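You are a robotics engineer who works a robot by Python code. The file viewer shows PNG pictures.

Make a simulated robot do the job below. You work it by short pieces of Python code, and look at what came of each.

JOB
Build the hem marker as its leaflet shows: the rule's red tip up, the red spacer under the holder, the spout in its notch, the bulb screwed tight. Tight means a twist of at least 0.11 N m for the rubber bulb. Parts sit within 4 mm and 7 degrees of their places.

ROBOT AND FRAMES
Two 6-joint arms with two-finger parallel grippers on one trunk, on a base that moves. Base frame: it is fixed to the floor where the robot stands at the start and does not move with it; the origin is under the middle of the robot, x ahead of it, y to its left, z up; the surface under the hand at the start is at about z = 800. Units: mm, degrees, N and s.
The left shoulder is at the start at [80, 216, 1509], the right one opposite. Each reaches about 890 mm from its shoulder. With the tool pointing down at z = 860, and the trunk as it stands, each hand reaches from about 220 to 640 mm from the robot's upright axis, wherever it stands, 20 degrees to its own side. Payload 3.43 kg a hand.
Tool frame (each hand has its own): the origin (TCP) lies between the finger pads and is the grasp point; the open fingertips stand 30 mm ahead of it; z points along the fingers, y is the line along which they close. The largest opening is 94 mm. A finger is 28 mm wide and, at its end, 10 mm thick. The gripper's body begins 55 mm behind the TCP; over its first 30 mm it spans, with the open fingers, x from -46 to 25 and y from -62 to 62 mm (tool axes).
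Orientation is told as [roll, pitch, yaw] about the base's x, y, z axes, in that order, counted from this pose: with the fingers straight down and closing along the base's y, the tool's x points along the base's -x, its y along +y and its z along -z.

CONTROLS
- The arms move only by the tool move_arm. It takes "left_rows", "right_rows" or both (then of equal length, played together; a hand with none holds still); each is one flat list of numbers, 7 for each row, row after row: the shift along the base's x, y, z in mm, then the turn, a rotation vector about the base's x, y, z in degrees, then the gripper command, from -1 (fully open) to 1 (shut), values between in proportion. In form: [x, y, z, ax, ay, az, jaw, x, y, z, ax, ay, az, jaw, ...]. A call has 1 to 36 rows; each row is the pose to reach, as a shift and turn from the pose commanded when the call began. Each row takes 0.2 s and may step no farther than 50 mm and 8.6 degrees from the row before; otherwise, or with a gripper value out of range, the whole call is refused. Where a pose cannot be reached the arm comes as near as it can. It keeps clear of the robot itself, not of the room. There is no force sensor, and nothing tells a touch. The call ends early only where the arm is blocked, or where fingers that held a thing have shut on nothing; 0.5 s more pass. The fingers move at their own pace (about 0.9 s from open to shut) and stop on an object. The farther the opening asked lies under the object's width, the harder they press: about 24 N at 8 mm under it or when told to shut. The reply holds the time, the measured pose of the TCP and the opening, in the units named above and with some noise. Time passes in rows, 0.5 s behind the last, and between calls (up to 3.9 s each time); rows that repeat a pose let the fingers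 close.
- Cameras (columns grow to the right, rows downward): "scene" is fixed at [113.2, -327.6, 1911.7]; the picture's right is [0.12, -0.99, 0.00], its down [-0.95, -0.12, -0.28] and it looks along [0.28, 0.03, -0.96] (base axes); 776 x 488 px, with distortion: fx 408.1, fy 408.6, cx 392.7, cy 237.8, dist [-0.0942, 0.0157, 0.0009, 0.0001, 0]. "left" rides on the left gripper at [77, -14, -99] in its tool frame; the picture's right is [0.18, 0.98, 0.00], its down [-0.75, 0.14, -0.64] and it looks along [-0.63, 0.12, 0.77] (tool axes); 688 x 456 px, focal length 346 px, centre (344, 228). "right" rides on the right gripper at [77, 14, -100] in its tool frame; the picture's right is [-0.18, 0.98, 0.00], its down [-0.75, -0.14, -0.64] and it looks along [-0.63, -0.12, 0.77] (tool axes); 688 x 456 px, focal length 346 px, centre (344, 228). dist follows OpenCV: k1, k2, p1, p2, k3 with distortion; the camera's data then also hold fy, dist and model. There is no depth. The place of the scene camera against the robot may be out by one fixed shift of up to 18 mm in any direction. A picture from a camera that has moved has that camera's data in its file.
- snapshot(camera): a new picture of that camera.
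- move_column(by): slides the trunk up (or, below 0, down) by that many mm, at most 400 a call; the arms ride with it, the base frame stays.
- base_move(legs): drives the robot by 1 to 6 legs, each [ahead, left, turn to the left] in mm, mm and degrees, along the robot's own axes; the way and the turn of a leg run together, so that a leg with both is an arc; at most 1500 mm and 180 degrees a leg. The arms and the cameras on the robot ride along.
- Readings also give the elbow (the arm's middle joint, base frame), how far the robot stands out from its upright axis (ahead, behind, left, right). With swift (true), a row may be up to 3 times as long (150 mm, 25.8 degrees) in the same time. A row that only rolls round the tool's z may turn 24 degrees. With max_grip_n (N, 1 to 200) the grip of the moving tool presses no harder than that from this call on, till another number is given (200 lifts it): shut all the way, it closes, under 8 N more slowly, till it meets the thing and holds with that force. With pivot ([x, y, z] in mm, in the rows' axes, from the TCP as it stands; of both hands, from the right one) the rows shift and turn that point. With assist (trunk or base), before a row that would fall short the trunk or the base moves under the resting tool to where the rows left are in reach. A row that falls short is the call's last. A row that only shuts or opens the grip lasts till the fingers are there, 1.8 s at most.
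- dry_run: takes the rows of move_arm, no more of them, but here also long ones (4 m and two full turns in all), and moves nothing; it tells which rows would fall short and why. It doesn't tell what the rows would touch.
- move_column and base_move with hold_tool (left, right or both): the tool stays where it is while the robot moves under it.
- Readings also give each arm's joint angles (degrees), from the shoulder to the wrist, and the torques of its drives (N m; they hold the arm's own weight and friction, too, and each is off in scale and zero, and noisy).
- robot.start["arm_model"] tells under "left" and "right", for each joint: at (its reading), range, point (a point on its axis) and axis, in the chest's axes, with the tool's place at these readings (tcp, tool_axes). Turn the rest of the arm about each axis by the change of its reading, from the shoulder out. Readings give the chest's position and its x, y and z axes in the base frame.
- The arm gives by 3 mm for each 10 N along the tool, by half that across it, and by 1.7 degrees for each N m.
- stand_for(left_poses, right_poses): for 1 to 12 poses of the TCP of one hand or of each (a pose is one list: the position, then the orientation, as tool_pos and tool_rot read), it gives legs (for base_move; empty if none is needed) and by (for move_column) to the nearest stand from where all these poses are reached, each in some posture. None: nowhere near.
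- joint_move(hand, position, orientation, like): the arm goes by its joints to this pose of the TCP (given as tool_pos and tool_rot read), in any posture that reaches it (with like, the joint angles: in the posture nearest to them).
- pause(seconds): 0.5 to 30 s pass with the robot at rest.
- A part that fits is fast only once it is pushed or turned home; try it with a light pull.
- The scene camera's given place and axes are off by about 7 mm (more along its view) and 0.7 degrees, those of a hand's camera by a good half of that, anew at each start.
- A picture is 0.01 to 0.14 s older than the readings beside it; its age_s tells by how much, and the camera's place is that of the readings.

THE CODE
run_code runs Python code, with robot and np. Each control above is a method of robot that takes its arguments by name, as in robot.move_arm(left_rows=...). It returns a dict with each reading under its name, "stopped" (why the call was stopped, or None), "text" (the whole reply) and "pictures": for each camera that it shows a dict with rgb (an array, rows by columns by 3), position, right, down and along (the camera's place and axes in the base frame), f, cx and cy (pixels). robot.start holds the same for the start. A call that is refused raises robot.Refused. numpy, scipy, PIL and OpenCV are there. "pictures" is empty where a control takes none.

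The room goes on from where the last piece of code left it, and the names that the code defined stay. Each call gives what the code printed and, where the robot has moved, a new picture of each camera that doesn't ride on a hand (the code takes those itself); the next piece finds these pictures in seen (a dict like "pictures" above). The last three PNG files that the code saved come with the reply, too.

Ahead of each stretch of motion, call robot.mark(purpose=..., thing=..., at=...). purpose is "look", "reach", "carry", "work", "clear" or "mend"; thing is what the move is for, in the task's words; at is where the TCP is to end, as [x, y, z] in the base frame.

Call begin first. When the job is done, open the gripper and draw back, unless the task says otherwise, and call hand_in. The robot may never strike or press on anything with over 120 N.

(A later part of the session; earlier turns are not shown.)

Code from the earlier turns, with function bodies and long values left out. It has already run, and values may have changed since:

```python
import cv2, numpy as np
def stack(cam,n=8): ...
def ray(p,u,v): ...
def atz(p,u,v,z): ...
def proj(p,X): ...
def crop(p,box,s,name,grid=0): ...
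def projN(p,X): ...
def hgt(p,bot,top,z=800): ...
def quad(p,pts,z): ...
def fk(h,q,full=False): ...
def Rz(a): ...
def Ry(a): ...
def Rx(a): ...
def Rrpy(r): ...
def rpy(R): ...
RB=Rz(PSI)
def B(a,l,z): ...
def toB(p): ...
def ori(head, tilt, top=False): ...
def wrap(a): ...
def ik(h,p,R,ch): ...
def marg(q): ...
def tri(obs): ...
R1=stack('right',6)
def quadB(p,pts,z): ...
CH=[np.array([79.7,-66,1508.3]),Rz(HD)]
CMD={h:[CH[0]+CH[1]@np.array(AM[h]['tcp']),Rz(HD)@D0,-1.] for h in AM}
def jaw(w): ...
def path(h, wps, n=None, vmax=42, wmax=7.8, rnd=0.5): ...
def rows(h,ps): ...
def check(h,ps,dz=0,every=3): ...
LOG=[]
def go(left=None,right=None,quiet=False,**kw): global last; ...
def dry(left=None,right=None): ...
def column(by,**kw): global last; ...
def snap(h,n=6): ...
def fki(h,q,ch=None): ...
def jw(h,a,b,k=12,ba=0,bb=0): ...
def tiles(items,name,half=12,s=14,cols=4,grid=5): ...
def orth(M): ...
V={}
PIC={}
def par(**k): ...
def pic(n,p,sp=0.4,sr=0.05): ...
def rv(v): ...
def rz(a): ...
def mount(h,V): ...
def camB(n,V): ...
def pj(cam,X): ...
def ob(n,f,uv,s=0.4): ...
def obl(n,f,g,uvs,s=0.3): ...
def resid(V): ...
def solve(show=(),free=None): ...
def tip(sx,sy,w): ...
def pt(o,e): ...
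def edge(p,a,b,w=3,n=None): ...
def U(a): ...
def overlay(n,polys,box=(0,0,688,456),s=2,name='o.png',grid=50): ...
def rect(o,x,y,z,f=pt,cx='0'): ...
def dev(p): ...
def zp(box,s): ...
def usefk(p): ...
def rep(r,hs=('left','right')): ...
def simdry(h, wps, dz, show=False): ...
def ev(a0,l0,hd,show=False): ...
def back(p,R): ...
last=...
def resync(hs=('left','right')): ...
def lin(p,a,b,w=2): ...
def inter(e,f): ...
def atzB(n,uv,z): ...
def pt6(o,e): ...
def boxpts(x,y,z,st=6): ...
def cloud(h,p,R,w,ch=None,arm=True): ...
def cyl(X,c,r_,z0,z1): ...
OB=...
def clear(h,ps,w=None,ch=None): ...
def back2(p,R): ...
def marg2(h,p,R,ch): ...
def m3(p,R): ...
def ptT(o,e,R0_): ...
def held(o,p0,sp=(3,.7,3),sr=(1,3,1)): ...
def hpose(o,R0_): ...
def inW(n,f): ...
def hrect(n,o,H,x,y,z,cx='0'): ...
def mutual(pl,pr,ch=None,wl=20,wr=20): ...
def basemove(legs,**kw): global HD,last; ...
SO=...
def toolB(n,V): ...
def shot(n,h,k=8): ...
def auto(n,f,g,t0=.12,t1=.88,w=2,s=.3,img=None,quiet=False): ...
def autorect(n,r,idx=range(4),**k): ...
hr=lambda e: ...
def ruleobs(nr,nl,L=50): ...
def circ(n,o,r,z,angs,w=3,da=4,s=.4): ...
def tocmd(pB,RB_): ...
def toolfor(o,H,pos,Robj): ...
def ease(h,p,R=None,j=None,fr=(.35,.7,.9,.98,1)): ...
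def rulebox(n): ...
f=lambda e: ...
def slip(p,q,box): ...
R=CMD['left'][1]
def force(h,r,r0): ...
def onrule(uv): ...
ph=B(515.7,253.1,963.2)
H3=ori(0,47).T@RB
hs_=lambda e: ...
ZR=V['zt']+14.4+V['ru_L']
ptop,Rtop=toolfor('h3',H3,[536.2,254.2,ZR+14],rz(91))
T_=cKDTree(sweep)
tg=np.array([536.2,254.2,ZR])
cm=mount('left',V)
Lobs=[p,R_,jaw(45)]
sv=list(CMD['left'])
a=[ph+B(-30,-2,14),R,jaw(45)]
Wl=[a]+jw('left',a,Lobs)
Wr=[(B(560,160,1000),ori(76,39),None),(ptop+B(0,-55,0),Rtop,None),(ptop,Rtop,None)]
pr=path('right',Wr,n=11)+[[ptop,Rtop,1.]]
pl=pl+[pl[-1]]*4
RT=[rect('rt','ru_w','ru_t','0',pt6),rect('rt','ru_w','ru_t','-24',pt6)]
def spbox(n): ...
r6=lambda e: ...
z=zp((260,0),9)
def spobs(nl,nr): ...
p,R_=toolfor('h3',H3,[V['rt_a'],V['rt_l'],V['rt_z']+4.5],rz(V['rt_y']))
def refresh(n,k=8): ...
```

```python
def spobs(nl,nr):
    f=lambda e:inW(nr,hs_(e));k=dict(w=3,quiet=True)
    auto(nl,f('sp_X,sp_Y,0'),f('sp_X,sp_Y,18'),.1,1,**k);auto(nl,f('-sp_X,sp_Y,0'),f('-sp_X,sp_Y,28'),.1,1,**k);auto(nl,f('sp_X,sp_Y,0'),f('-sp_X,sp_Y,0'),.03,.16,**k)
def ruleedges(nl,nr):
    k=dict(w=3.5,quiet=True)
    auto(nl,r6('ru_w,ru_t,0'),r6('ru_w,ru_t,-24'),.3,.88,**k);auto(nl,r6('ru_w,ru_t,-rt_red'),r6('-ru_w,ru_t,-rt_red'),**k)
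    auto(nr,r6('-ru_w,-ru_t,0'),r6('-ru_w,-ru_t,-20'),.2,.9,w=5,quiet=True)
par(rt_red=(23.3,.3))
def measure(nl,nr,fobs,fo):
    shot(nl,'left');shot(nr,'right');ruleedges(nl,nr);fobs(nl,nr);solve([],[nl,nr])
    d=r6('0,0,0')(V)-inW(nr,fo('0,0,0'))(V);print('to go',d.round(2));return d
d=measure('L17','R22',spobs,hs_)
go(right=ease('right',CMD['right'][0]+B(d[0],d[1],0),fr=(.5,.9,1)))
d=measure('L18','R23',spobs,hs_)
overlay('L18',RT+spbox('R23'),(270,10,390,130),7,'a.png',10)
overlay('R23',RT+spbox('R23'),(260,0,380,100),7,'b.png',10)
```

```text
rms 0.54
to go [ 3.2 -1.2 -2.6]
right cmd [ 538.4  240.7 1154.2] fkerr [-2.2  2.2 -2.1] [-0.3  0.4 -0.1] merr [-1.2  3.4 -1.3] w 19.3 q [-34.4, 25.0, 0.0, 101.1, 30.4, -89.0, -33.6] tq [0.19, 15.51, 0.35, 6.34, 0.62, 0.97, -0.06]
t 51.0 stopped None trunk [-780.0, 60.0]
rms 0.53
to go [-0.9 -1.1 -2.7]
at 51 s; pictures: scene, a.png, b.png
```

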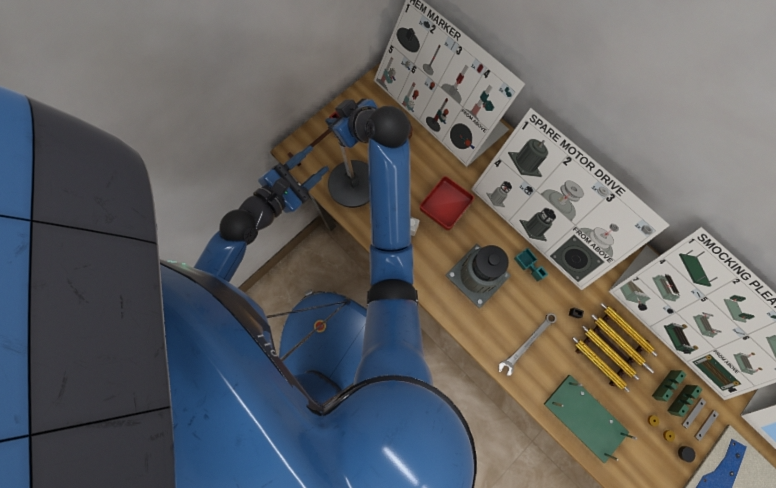

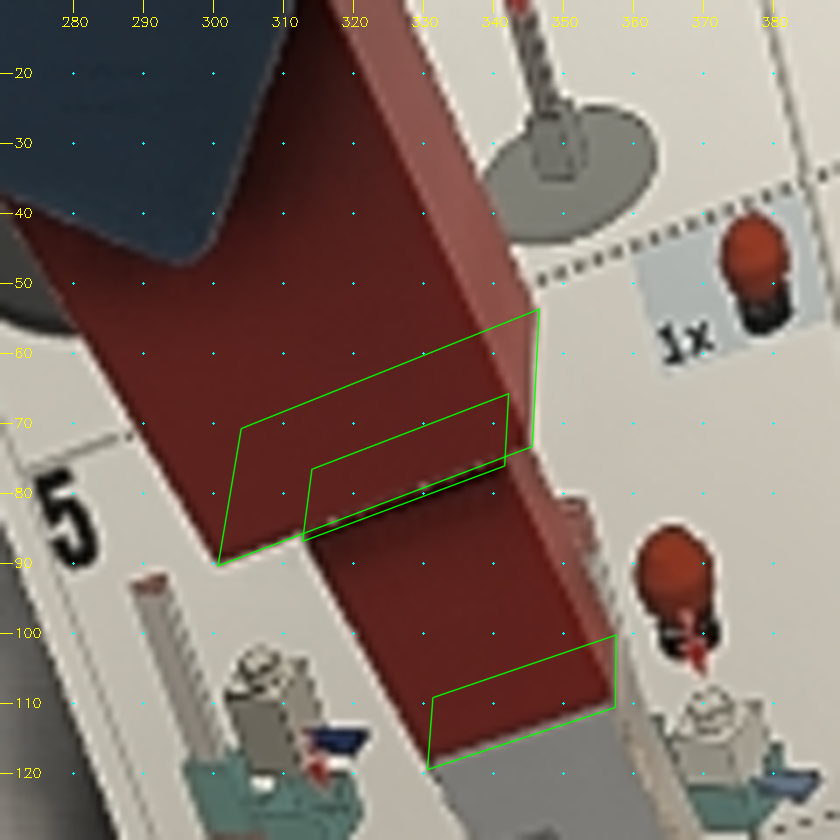

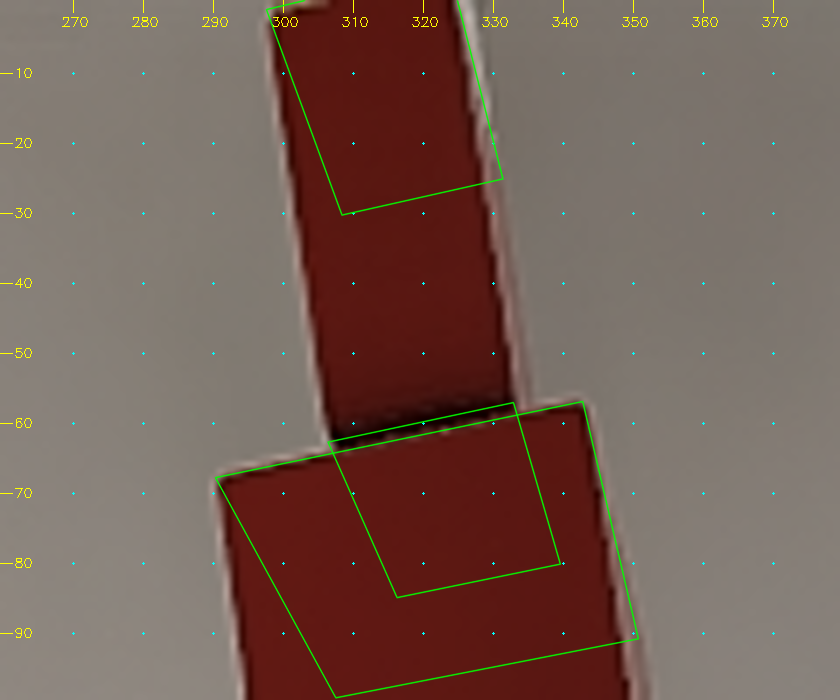

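```python
rfree=last;p0=CMD['right'][0]+B(d[0],d[1],0);R_=CMD['right'][1]
go(right=[[p0-[0,0,dz],R_,1.] for dz in (.7,1.5,2.7,4.2,6)])
print(force('right',last,rfree))
d=measure('L19','R24',spobs,hs_)
overlay('L19',RT+spbox('R24'),(270,10,390,130),7,'a.png',10)
overlay('R24',RT+spbox('R24'),(260,0,380,100),7,'b.png',10)
```

```text
right cmd [ 537.6  239.5 1148.2] fkerr [-1.   1.2 -0.9] [-0.3  0.3 -0.1] merr [-1.   2.1 -1.6] w 19.3 q [-34.2, 24.4, 0.0, 101.1, 30.5, -88.5, -34.1] tq [0.41, 14.95, 0.15, 6.36, 0.65, 1.01, -0.04]
t 52.4 stopped None trunk [-780.0, 60.0]
[ 0.  -0.   0.1]
rms 0.53
to go [-0.4  0.8  2.8]
at 52 s; pictures: scene, a.png, b.png
```

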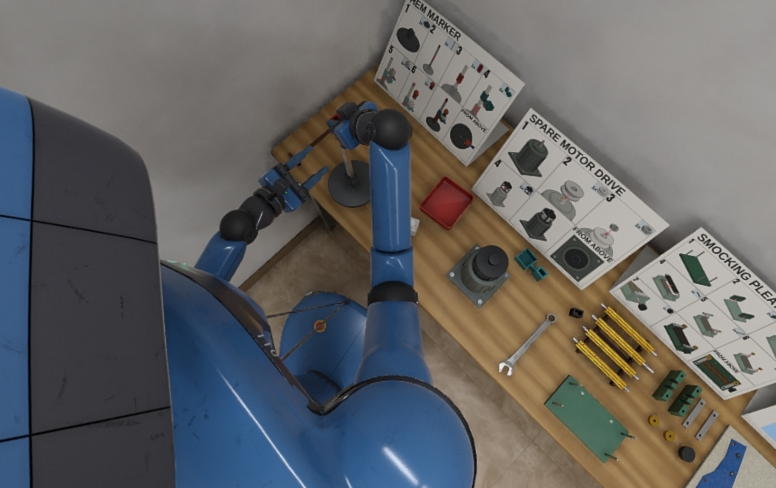

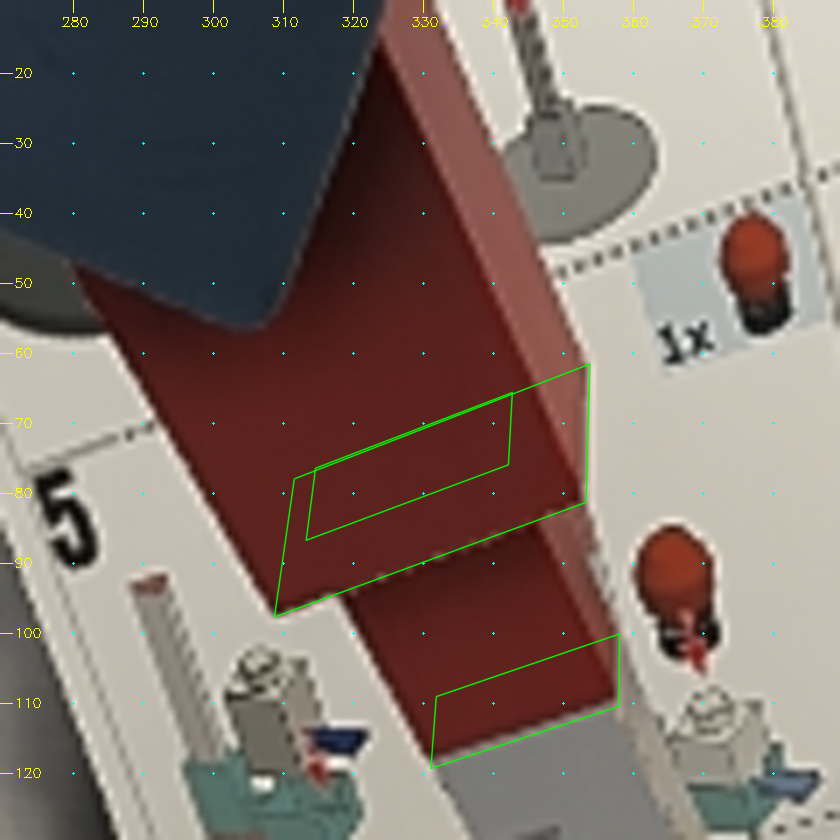

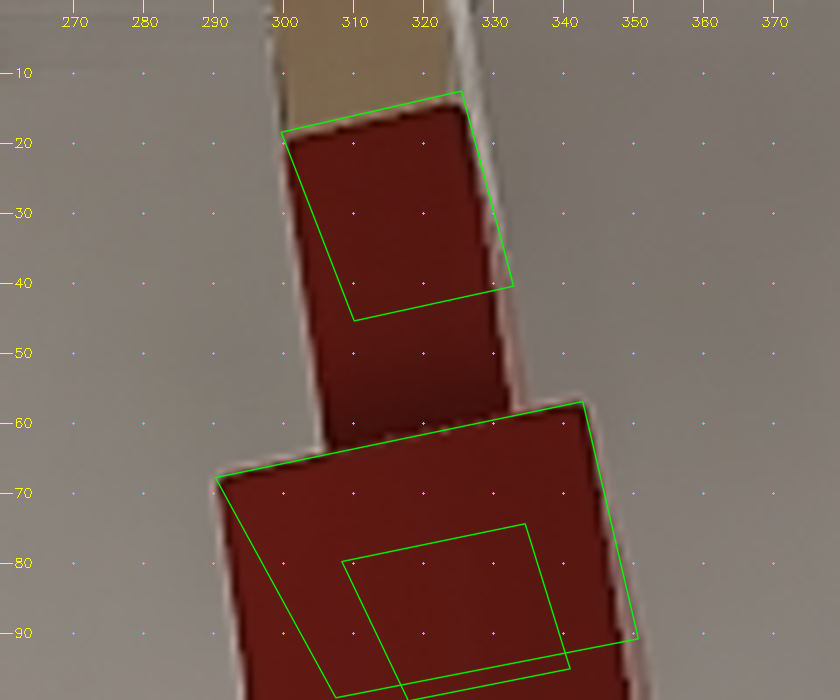

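```python
pe,Re=toolfor('h3',H3,[V['so_a'],V['so_l'],V['zt']+V['so_z']-0.3],rz(91.2))
p0=CMD['right'][0].copy();Ltot=p0[2]-pe[2]
ds=np.array([4,12,24,40,60,82,105,128,151,173,193,208,219,225,228,229.5])/229.5
pr=ease('right',pe,Re,fr=ds)
for w,f in zip(pr,ds): w[0][:2]=p0[:2]+(pe-p0)[:2]*min(1,f*4)
clear('right',pr,19);print(mutual([CMD['left']]*len(pr),pr,None,45))
robot.mark(purpose='carry',thing='red spacer',at=pe.round().tolist())
go(right=pr)
R25=shot('R25','right');L20=shot('L20','left');print(inW('R25',hs_('0,0,0'))(V))
overlay('R25',SO[:1]+spbox('R25'),name='r.png');overlay('L20',RT,name='l.png')
```

```text
right clear {'rule': (-0.7, 4), 'socket': (26.5, 15)}
30.003918415713397
right cmd [536.4 241.9 917.3] fkerr [-1.6  1.6  0.8] [-0.2 -0.1  0.1] merr [-0.5  2.2  0.7] w 19.3 q [-34.7, 18.3, 0.0, 68.0, 37.5, -55.0, -56.6] tq [-0.66, 13.0, 0.41, 5.91, 0.89, 0.45, -0.04]
t 55.8 stopped None trunk [-780.0, 60.0]
[534.7 255.6 862.5]
at 56 s; pictures: scene, r.png, l.png
```

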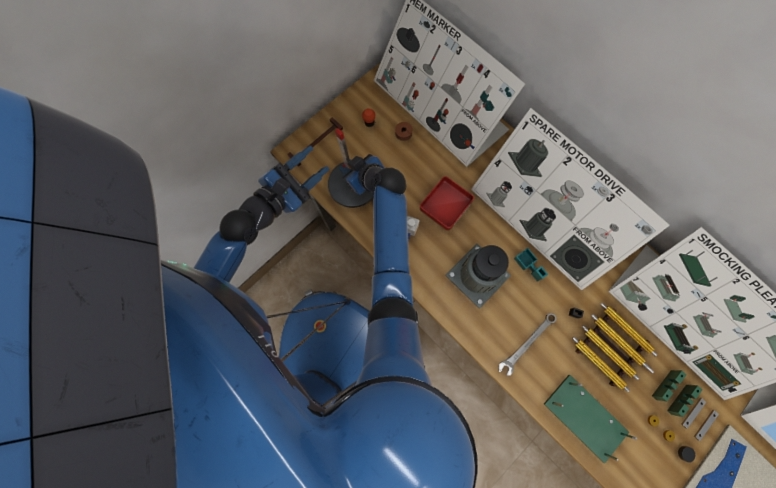

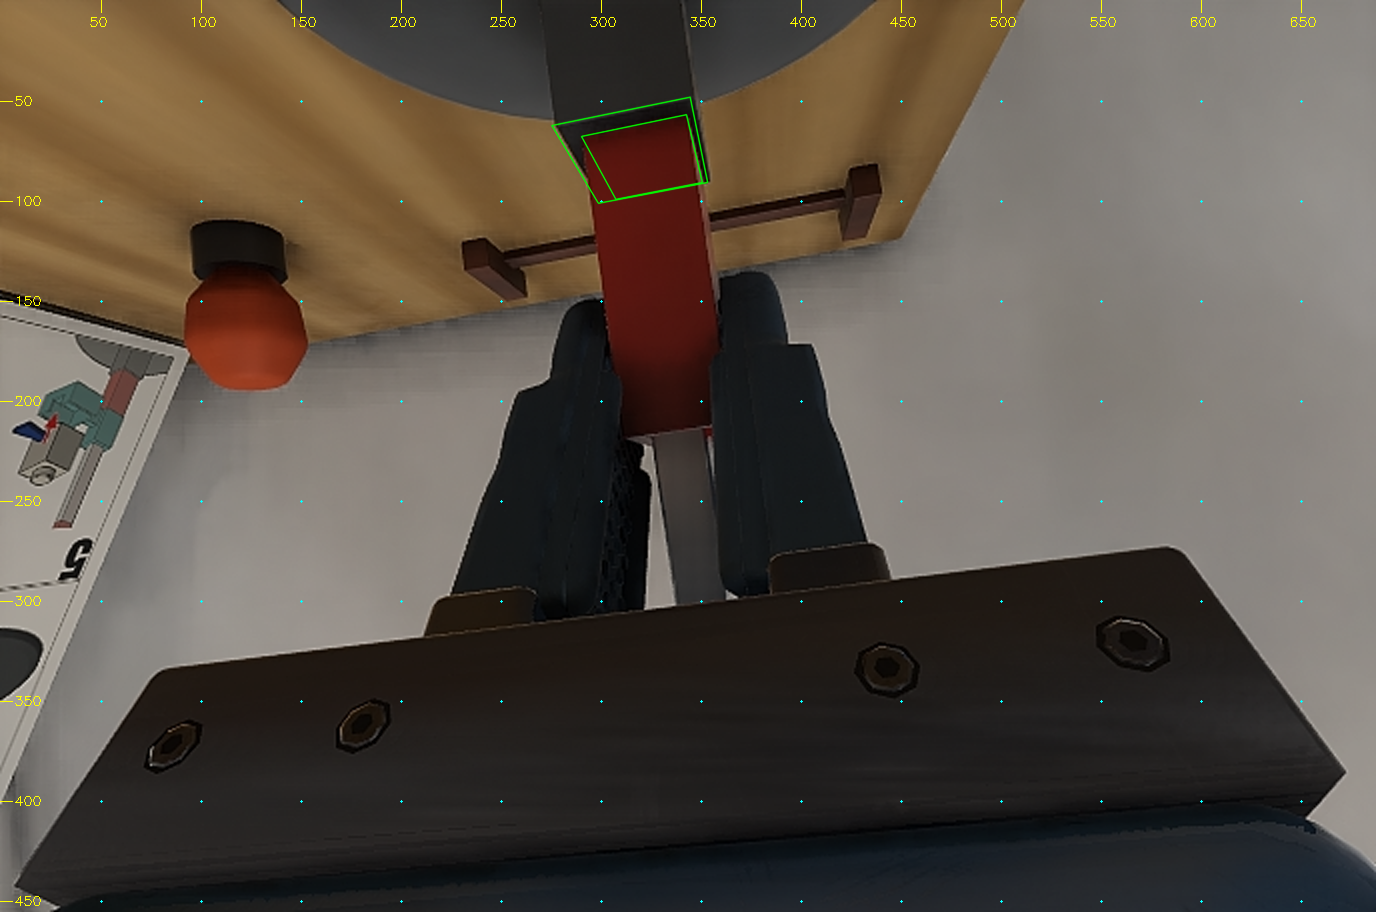

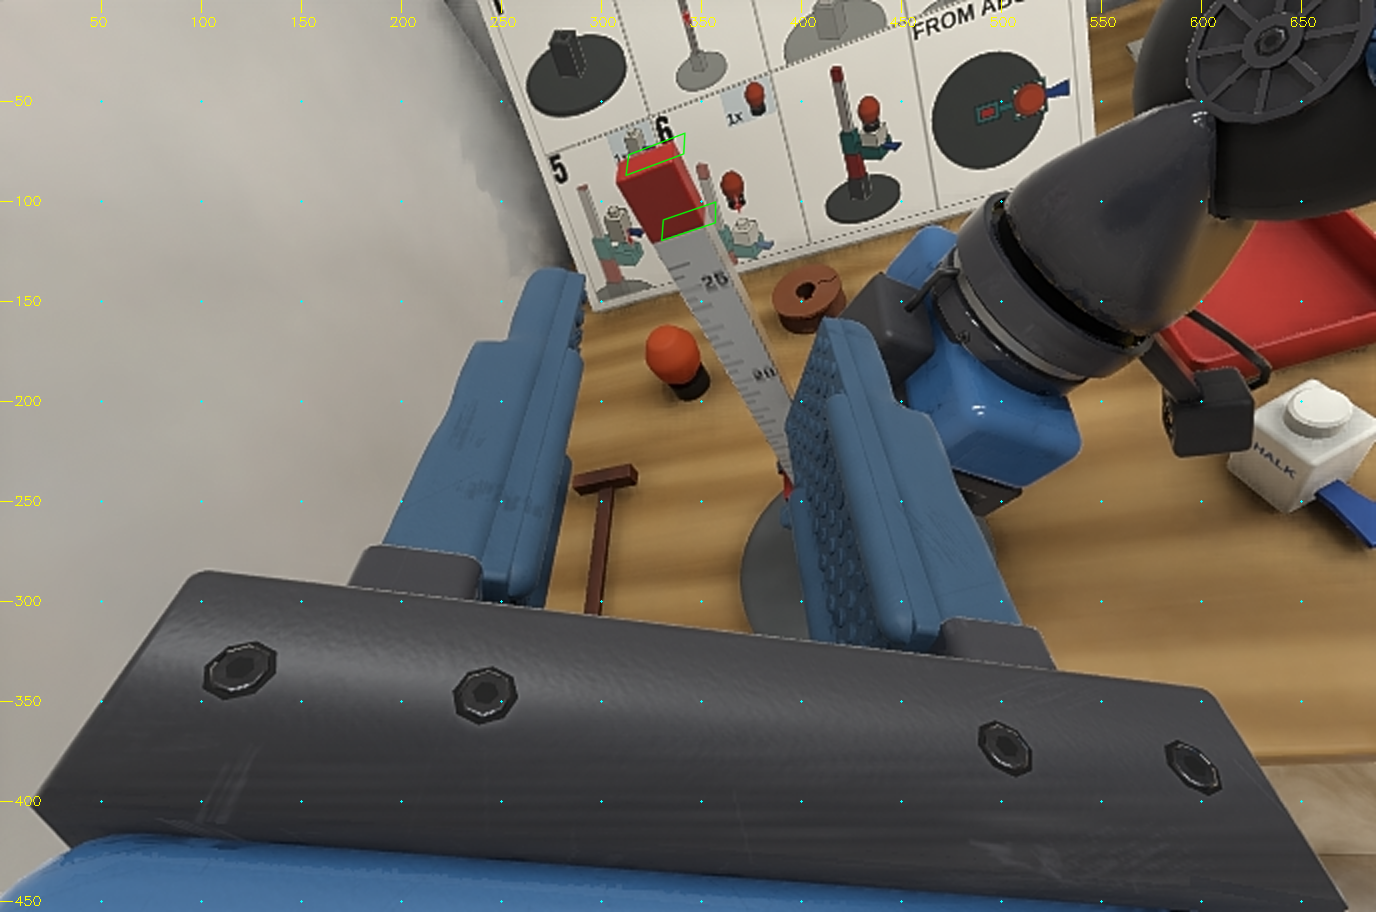

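```python
yw=V['ho_y'];pg,Rg=tocmd(np.array([V['ho_a'],V['ho_l'],V['zt']+V['ho_h']])-14.5*U(yw),RB.T@ori(yw,47))
pre=pg+RB@(-8*U(yw))+[0,0,70+26]
sv=list(CMD['right']);CMD['right'][2]=jaw(42)
pr=path('right',[(B(537,205,945),None,None),(B(695,-70,1015),ori(86,47),None),(pre,Rg,None)]);CMD['right']=sv
OB['black']=((720,-457),17,800,825);OB['holder']=((723,-305),18,800,844)
check('right',pr,0,2);clear('right',pr);check('right',[[pg,Rg,0]],-70);clear('right',[[pg,Rg,jaw(42)]],ch=(CH[0]-[0,0,70],CH[1]));dry(right=pr+[[pg+[0,0,70],Rg,0]])
print([atzB('L6',uv,800.5) for uv in [(440,145),(680,134)]])
```

```text
0 [537. 226. 929.] [-33.  16.   0.  74.  37. -58. -56.] m44 el [ 322. -153. 1110.] wr [ 540.   76. 1069.]
2 [563. 159. 957.] [-24.  11.   0.  85.  39. -68. -58.] m47 el [ 312. -186. 1100.] wr [ 564.   10. 1097.]
4 [602.  92. 974.] [-14.  10.   0.  90.  41. -77. -63.] m38 el [ 317. -205. 1098.] wr [ 600.  -58. 1114.]
6 [641.  24. 991.] [ -4.  11.   0.  91.  44. -85. -68.] m30 el [ 331. -219. 1100.] wr [ 635. -126. 1131.]
8 [ 680.  -44. 1008.] [  6.  15.   0.  89.  46. -92. -72.] m23 el [ 356. -234. 1108.] wr [ 671. -193. 1148.]
10 [ 700. -117. 1001.] [ 15.  17.   0.  85.  47. -96. -79.] m19 el [ 369. -255. 1112.] wr [ 687. -266. 1141.]
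12 [ 707. -194.  979.] [ 25.  19.   0.  78.  47. -99. -89.] m16 el [ 378. -280. 1118.] wr [ 692. -343. 1119.]
14 [ 714. -270.  957.] [  33.   24.    0.   67.   46. -100.  -98.] m15 el [ 397. -311. 1131.] wr [ 696. -419. 1097.]
16 [ 720. -328.  940.] [  39.   29.    0.   55.   45.  -99. -107.] m16 el [ 418. -341. 1151.] wr [ 699. -476. 1080.]
right clear {'socket': (38.9, 0), 'rule': (10.9, 0), 'motor': (-2.7, 7)}
0 [ 721. -320.  844.] [  38.   31.    0.   48.   45.  -94. -110.] m18 el [ 425. -341. 1085.] wr [ 700. -468.  984.]
right clear {'black': (4.8, 0), 'holder': (2.9, 0), 'table': (12.1, 0)}
every row is in reach
[array([779.5,  -5.5, 800.5]), array([ 784.8, -412.5,  800.5])]
at 56 s; pictures: scene
```

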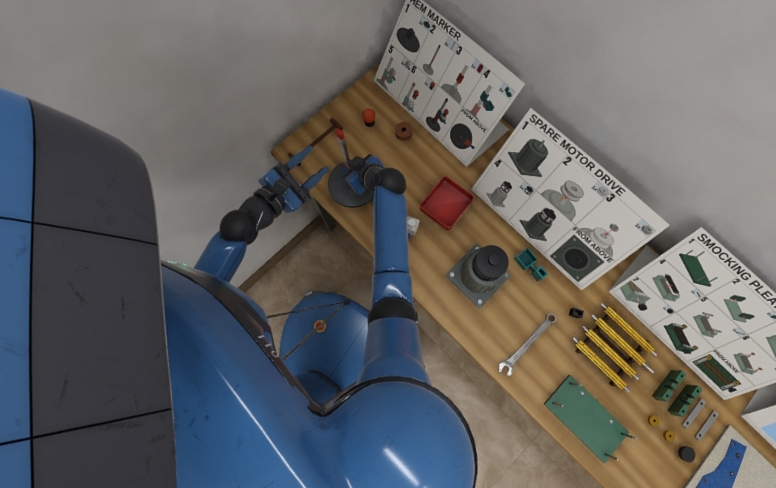

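```python
pg,Rg=tocmd(np.array([V['ho_a'],V['ho_l'],V['zt']+V['ho_h']])-14.5*U(yw),RB.T@ori(yw,45))
pre=pg+RB@(-8*U(yw))+[0,0,70+30]
CMD['right'][2]=jaw(42)
pr=path('right',[(B(537,205,950),None,None),(B(675,0,1050),ori(87,46),None),(B(710,-130,1030),ori(85,45),None),(pre,Rg,None)]);CMD['right'][2]=1.
clear('right',pr)
dm=min(cyl(cloud('right',p,R_,42),*OB['motor']) for p,R_,j in pr)
if dm>20 and dry(right=pr):
    robot.mark(purpose='clear',thing='red spacer',at=B(537,205,950).round().tolist())
    go(right=[[CMD['right'][0],CMD['right'][1],jaw(42)]])
    robot.mark(purpose='reach',thing='holder',at=pg.round().tolist())
    r=go(right=pr)
    if not r['stopped']:
        column(-70);R26=shot('R26','right');L21=shot('L21','left')
        HO=[rect('ho','ho_X','ho_Y','zt+ho_h'),rect('ho','ho_x','ho_w','zt+ho_h'),rect('ho','ho_X','ho_Y','zt'),rect('ho','ho_c','ho_c','zt+ho_k',cx='ho_d')]
        overlay('R26',HO,(230,0,430,200),6,'r.png',10);overlay('L21',SO,name='l.png')
crop(R1,(400,190,455,245),14,'a.png',5);
```

```text
right clear {'socket': (40.7, 0), 'rule': (10.8, 0), 'motor': (4.0, 12)}
at 56 s; pictures: a.png
```

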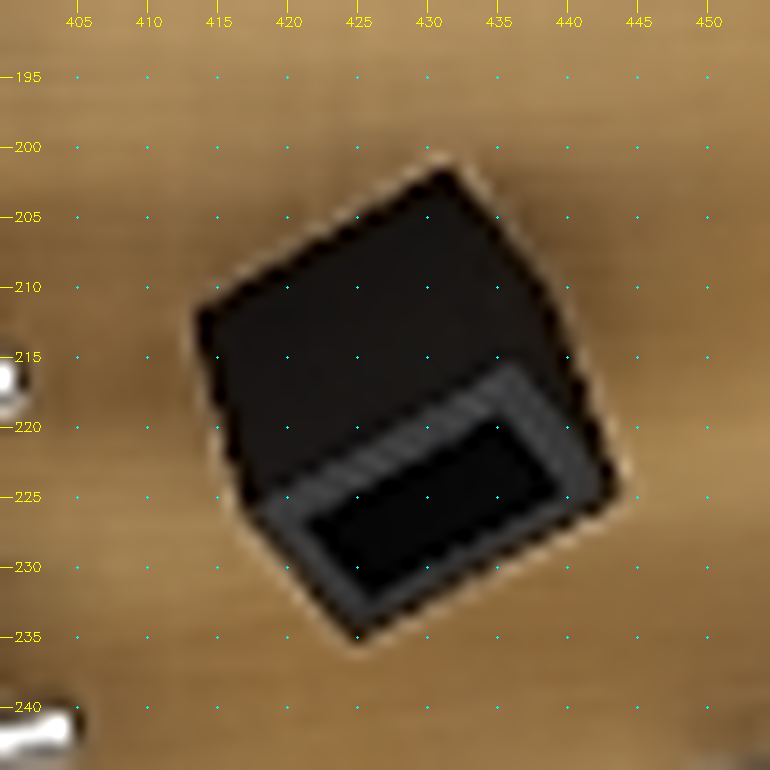

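```python
par(bk_a=(720,20),bk_l=(-455,20),bk_y=(120,30),bk_h=(28,10))
for e,uv in [('-sp_X,sp_Y,zt',(413,211.3)),('sp_X,sp_Y,zt',(431.3,200.7)),('-sp_X,sp_Y,zt+bk_h',(416.5,225.7)),('sp_X,sp_Y,zt+bk_h',(436,215)),('sp_X,-sp_Y,zt+bk_h',(444.2,225)),('-sp_X,-sp_Y,zt+bk_h',(425,235.8))]: ob('R1',pt('bk',e),uv)
solve(['bk_'],['bk_'])
cr,Mr=mount('right',V)
def cambox(n): return [[inW(n,lambda V,x=x,y=y,z=z:cr+Mr@[x,y,z]) for x,y in ((-12,-12),(12,-12),(12,12),(-12,12))] for z in (-3,-30)]
overlay('L20',cambox('R25'),(550,140,660,250),8,'a.png',10);overlay('L8',cambox('R13'),(600,290,688,400),8,'b.png',10)
X=(boxpts((-13,13),(-13,13),(-32,0),3)@Mr.T+cr)@(RB.T@Rg).T+toB(pg);print(X.min(0),X.max(0))
OB['black']=((V['bk_a'],V['bk_l']),16.5,800,V['zt']+V['bk_h']);print(cyl(X,*OB['black']))
print('roller ends',[atzB('R1',uv,822) for uv in [(396,189),(400,218),(404,242)]])
```

```text
rms 0.53
bk_a=718.40(0.45) bk_l=-447.93(0.21) bk_y=117.24(0.82) bk_h=29.79(0.63)
[ 667.2 -469.6  845. ] [ 704.2 -430.4  877.3]
15.337702736275533
roller ends [array([ 662.6, -482.6,  822. ]), array([ 705.8, -482.5,  822. ]), array([ 746.6, -481.5,  822. ])]
at 56 s; pictures: a.png, b.png
```

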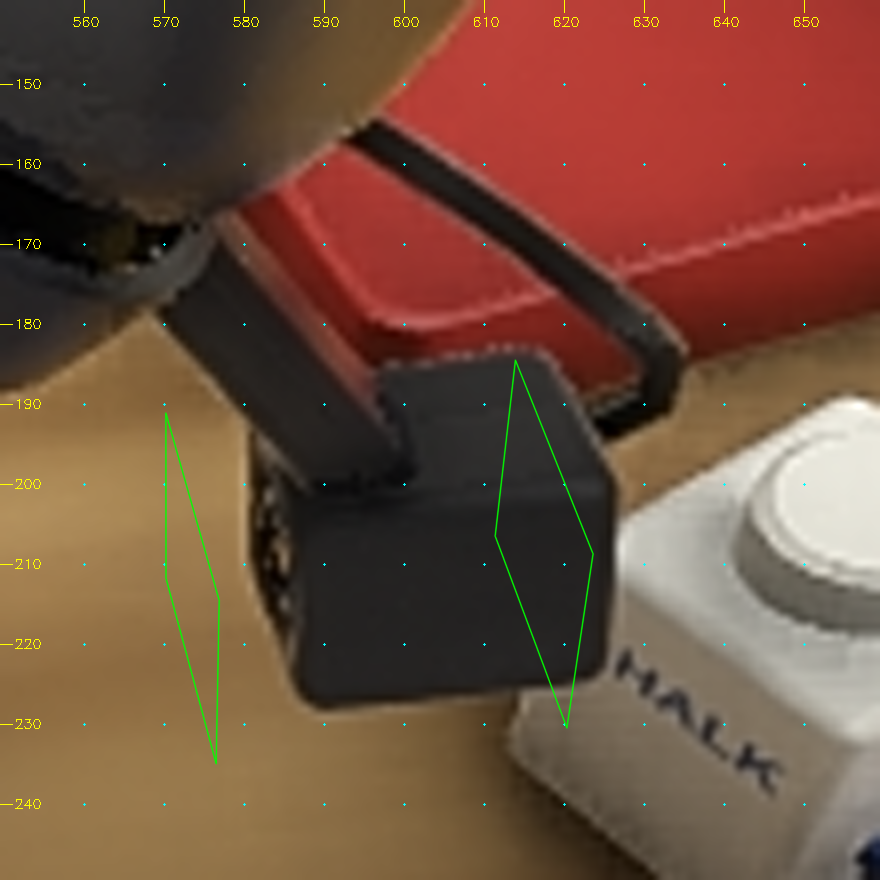

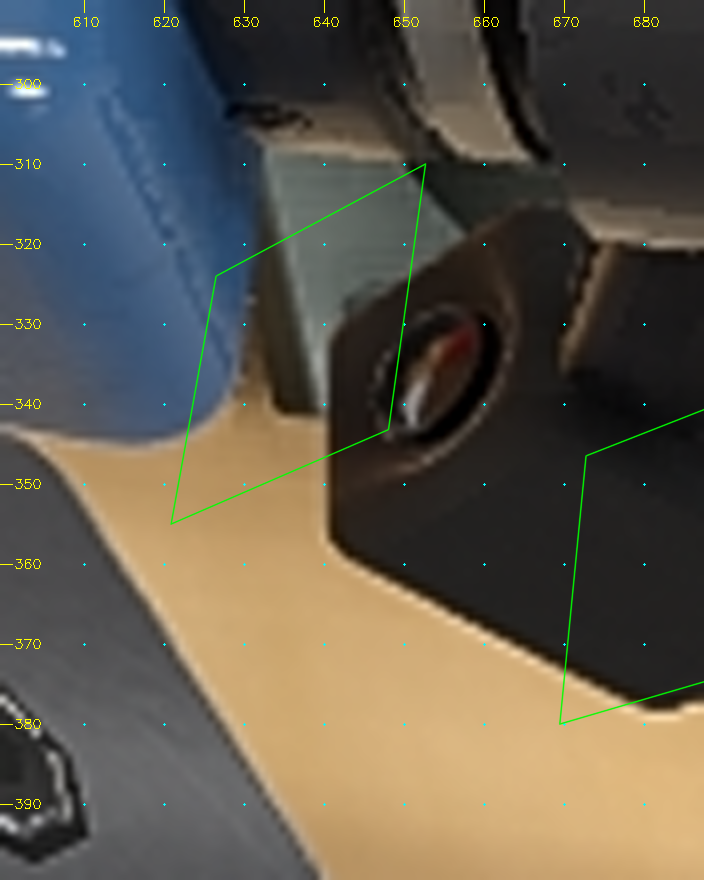

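```python
CMD['right'][2]=jaw(42)
pr=path('right',[(B(537,205,950),None,None),(B(690,0,1050),ori(87,46),None),(B(733,-160,1025),ori(85,45),None),(pre,Rg,None)]);CMD['right'][2]=1.
clear('right',pr)
dm=min(cyl(cloud('right',p,R_,42),*OB['motor']) for p,R_,j in pr)
if dm>18 and dry(right=pr):
    robot.mark(purpose='clear',thing='red spacer',at=B(537,205,950).round().tolist())
    go(right=[[CMD['right'][0],CMD['right'][1],jaw(42)]])
    robot.mark(purpose='reach',thing='holder',at=pg.round().tolist())
    r=go(right=pr)
    if not r['stopped']:
        column(-70);R26=shot('R26','right');L21=shot('L21','left')
        HO=[rect('ho','ho_X','ho_Y','zt+ho_h'),rect('ho','ho_x','ho_w','zt+ho_h'),rect('ho','ho_X','ho_Y','zt'),rect('ho','ho_c','ho_c','zt+ho_k',cx='ho_d')]
        overlay('R26',HO,(230,0,430,200),6,'r.png',10);overlay('L21',SO,name='l.png')
```

```text
right clear {'socket': (40.0, 0), 'rule': (10.8, 0), 'motor': (21.7, 13)}
every row is in reach
right cmd [536.4 241.9 917.3] fkerr [-2.4  1.  -1. ] [-0.2 -0.   0.1] merr [-2.4  1.3 -0.3] w 42.2 q [-34.7, 18.2, 0.0, 67.8, 37.7, -54.8, -56.8] tq [0.23, 12.68, 0.51, 7.06, 0.64, 0.55, -0.02]
t 56.7 stopped None trunk [-780.0, 60.0]
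right cmd [ 720.1 -327.5  944.3] fkerr [-1.8  0.5 -1.5] [-0.1  0.   0.1] merr [-3.1 -0.  -1.7] w 42.2 q [38.5, 28.3, 0.0, 57.7, 43.1, -99.2, -105.2] tq [-0.46, 14.84, 0.34, 5.82, 0.77, -0.12, 0.04]
t 60.7 stopped None trunk [-780.0, 60.0]
left cmd [ 424.6  233.2 1031.5] fkerr [2.3 0.2 1.9] [0.2 0.  0.2] merr [2.8 1.1 1. ] w 45.5 q [4.2, -41.6, 0.0, 138.2, 21.9, -22.1, 123.0] tq [-0.2, -3.83, 0.31, 6.26, 0.4, 0.94, -0.08]
right cmd [ 720.1 -327.5  874.3] fkerr [-1.9  1.2 -1.6] [-0.2  0.1  0.1] merr [-1.9  1.1 -1.5] w 42.2 q [38.4, 28.2, 0.0, 57.9, 43.0, -99.2, -105.0] tq [-0.06, 15.84, 0.44, 5.71, 0.82, -0.07, -0.03]
t 62.1 stopped None trunk [-710.0, 130.0]
at 62 s; pictures: scene, r.png, l.png
```

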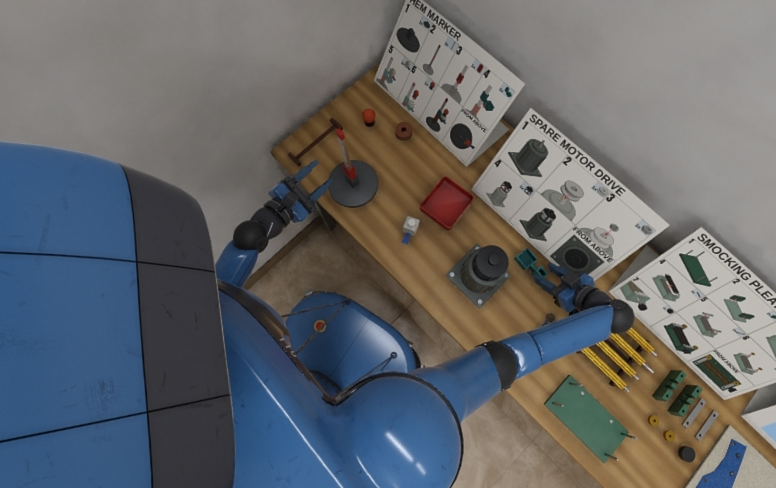

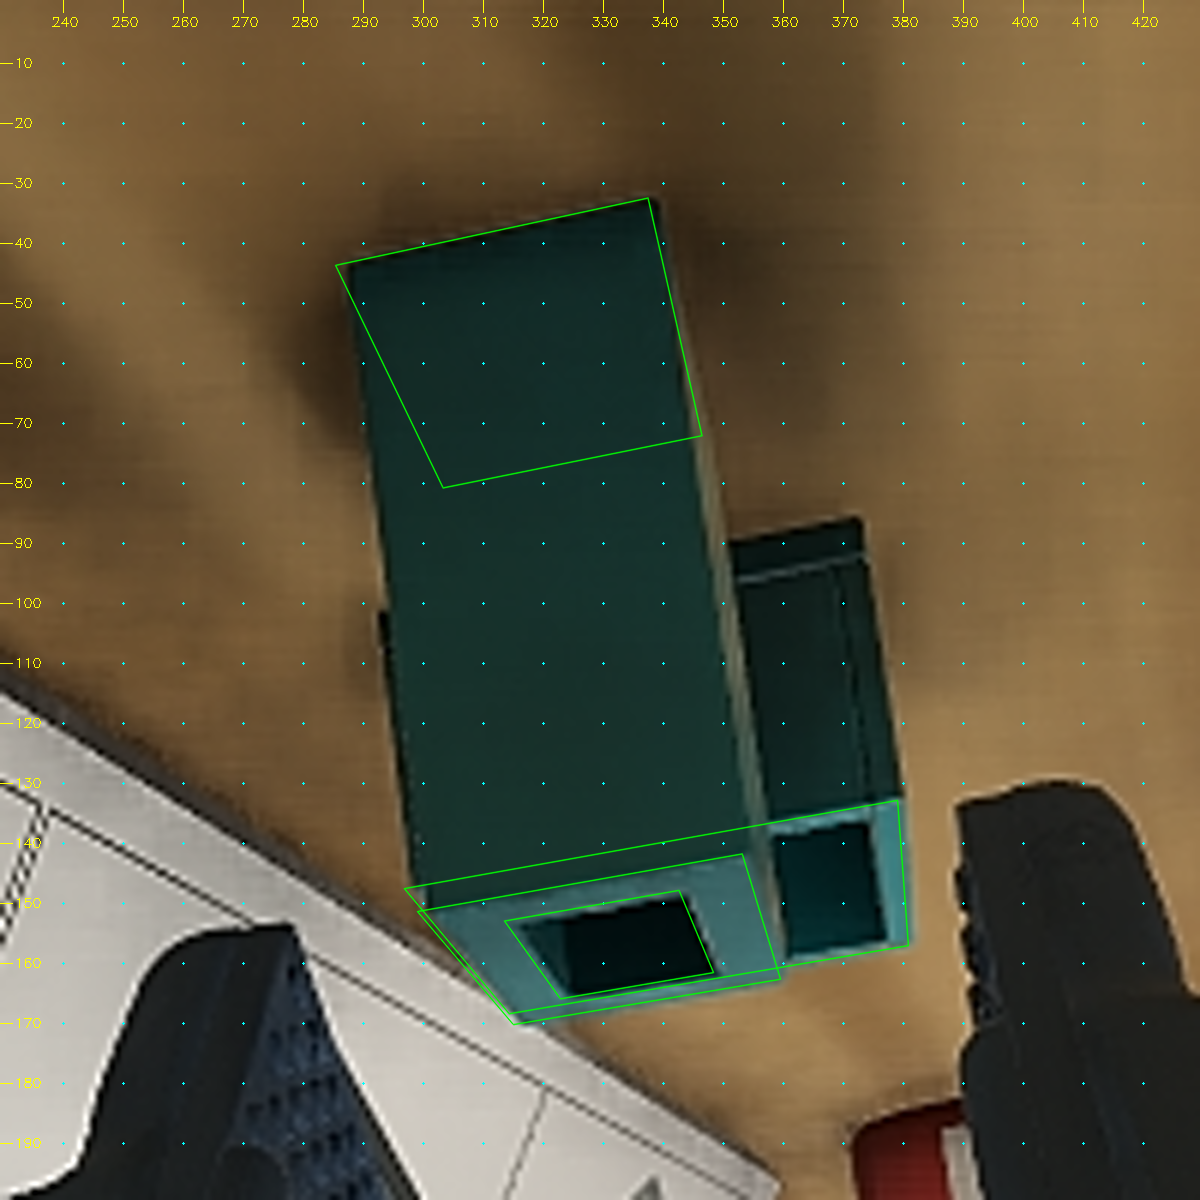

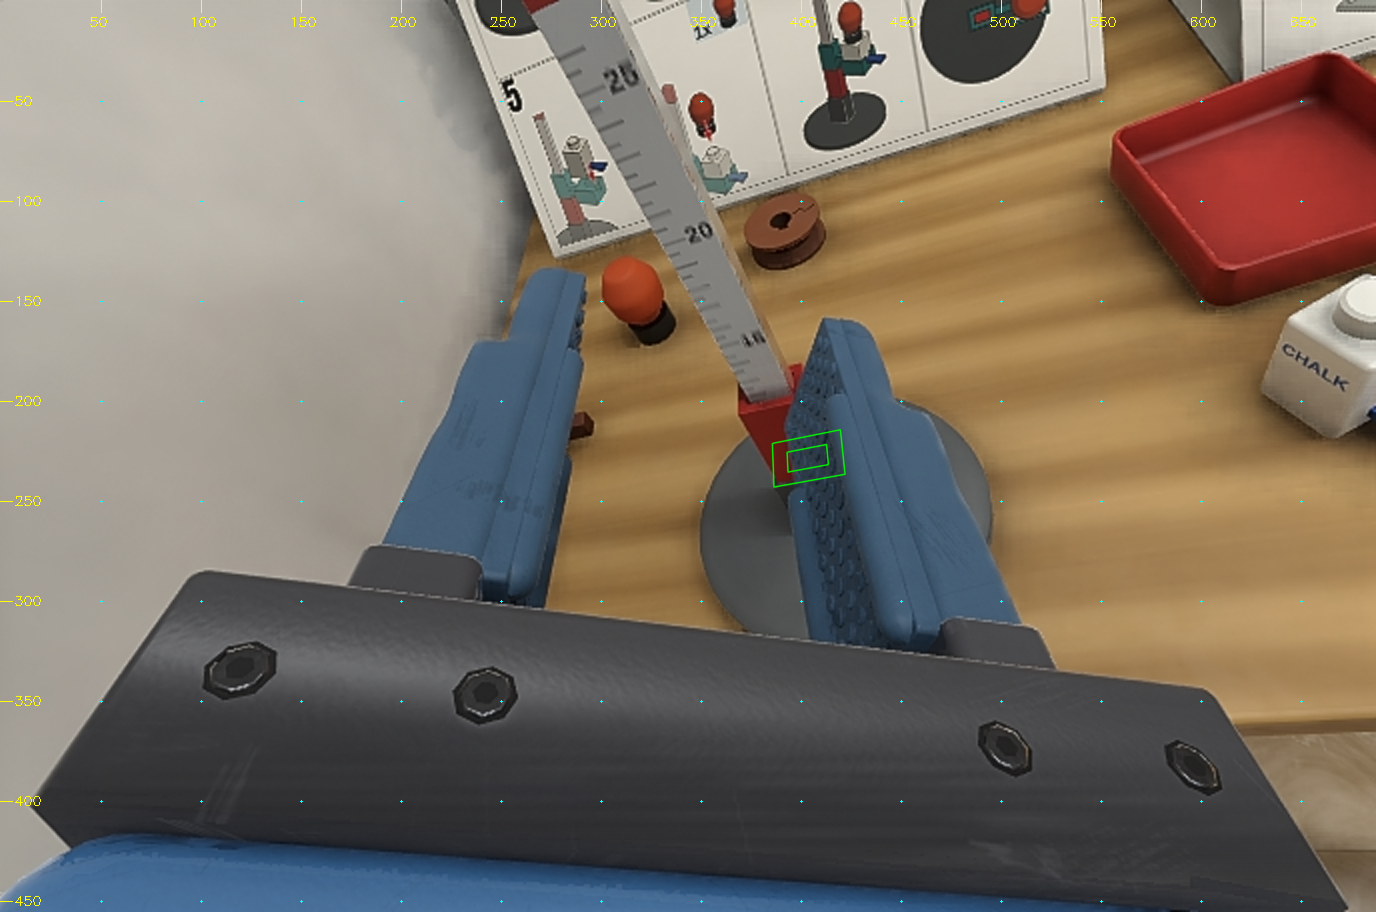

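```python
z=zp((230,0),6)
for e,uv in [('-ho_X,-ho_Y,zt',z(346,265)),('-ho_X,ho_Y,zt',z(657,198)),('-ho_X,-ho_Y,zt+ho_h',z(429,913)),('-ho_X,ho_Y,zt+ho_h',z(751,855)),('-ho_x,-ho_w,zt+ho_h',z(518,925)),('-ho_x,ho_w,zt+ho_h',z(688,894)),('ho_x,ho_w,zt+ho_h',z(721,973)),('ho_x,-ho_w,zt+ho_h',z(571,999)),('ho_d-ho_c,ho_c,zt',z(862,515)),('ho_d-ho_c,ho_c,zt+ho_k',z(903,798)),('ho_d+ho_c,ho_c,zt+ho_k',z(913,946))]: ob('R26',pt('ho',e),uv,.5)
solve(['ho_','st_','R26'],['ho_','R26','R0','R1_','L6','R6'])
def bias(h,k=3):
    E=[]
    for r,c in LOG[-k:]:
        ch=(np.array([CH[0][0],CH[0][1],1508.3-r['trunk travel left (down, up)'][1]]),CH[1]);E.append(fki(h,np.array(r[h+'_joint angles']),ch)[0]-c[h][0])
    return np.mean(E,0)
yw=V['ho_y'];pg,Rg=tocmd(np.array([V['ho_a'],V['ho_l'],V['zt']+V['ho_h']])-14.5*U(yw),RB.T@ori(yw,45));pg=pg-.8*bias('right')
go(right=ease('right',pg,Rg,jaw(38),(.4,.8,1)))
go(right=[[pg,Rg,1.]])
R27=shot('R27','right');overlay('R27',HO,(230,60,430,260),6,'r.png',10)
```

```text
rms 0.53
ho_a=723.24(0.26) ho_l=-304.73(0.25) ho_y=82.00(0.12) ho_h=44.10(0.14) ho_X=14.47(0.10) ho_Y=10.38(0.08) ho_x=9.71(0.12) ho_w=5.70(0.09) ho_d=53.96(0.15) ho_c=21.62(0.08) ho_k=25.19(0.19)
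st_0=0.24(0.56) st_1=0.16(0.65) st_2=0.02(0.08)
R26_0=0.33(0.27) R26_1=-0.12(0.35) R26_2=0.03(0.22) R26_3=0.02(0.07) R26_4=0.00(0.07) R26_5=-0.01(0.07)
right cmd [ 722.5 -320.2  845.6] fkerr [-2.5  1.  -2.4] [-0.1  0.1  0.2] merr [-3.1  2.  -3.4] w 39.3 q [37.6, 29.6, 0.0, 50.1, 42.7, -94.0, -108.8] tq [0.02, 14.84, 0.24, 6.13, 0.75, -0.11, 0.06]
t 63.0 stopped None trunk [-710.0, 130.0]
right cmd [ 722.5 -320.2  845.6] fkerr [-3.1  0.4 -2.8] [-0.1  0.   0.2] merr [-2.7  1.2 -1.9] w 20.9 q [37.7, 29.5, 0.0, 50.2, 42.7, -94.0, -108.9] tq [-0.06, 14.62, 0.19, 5.8, 0.78, -0.21, 0.0]
t 63.8 stopped None trunk [-710.0, 130.0]
at 64 s; pictures: scene, r.png
```

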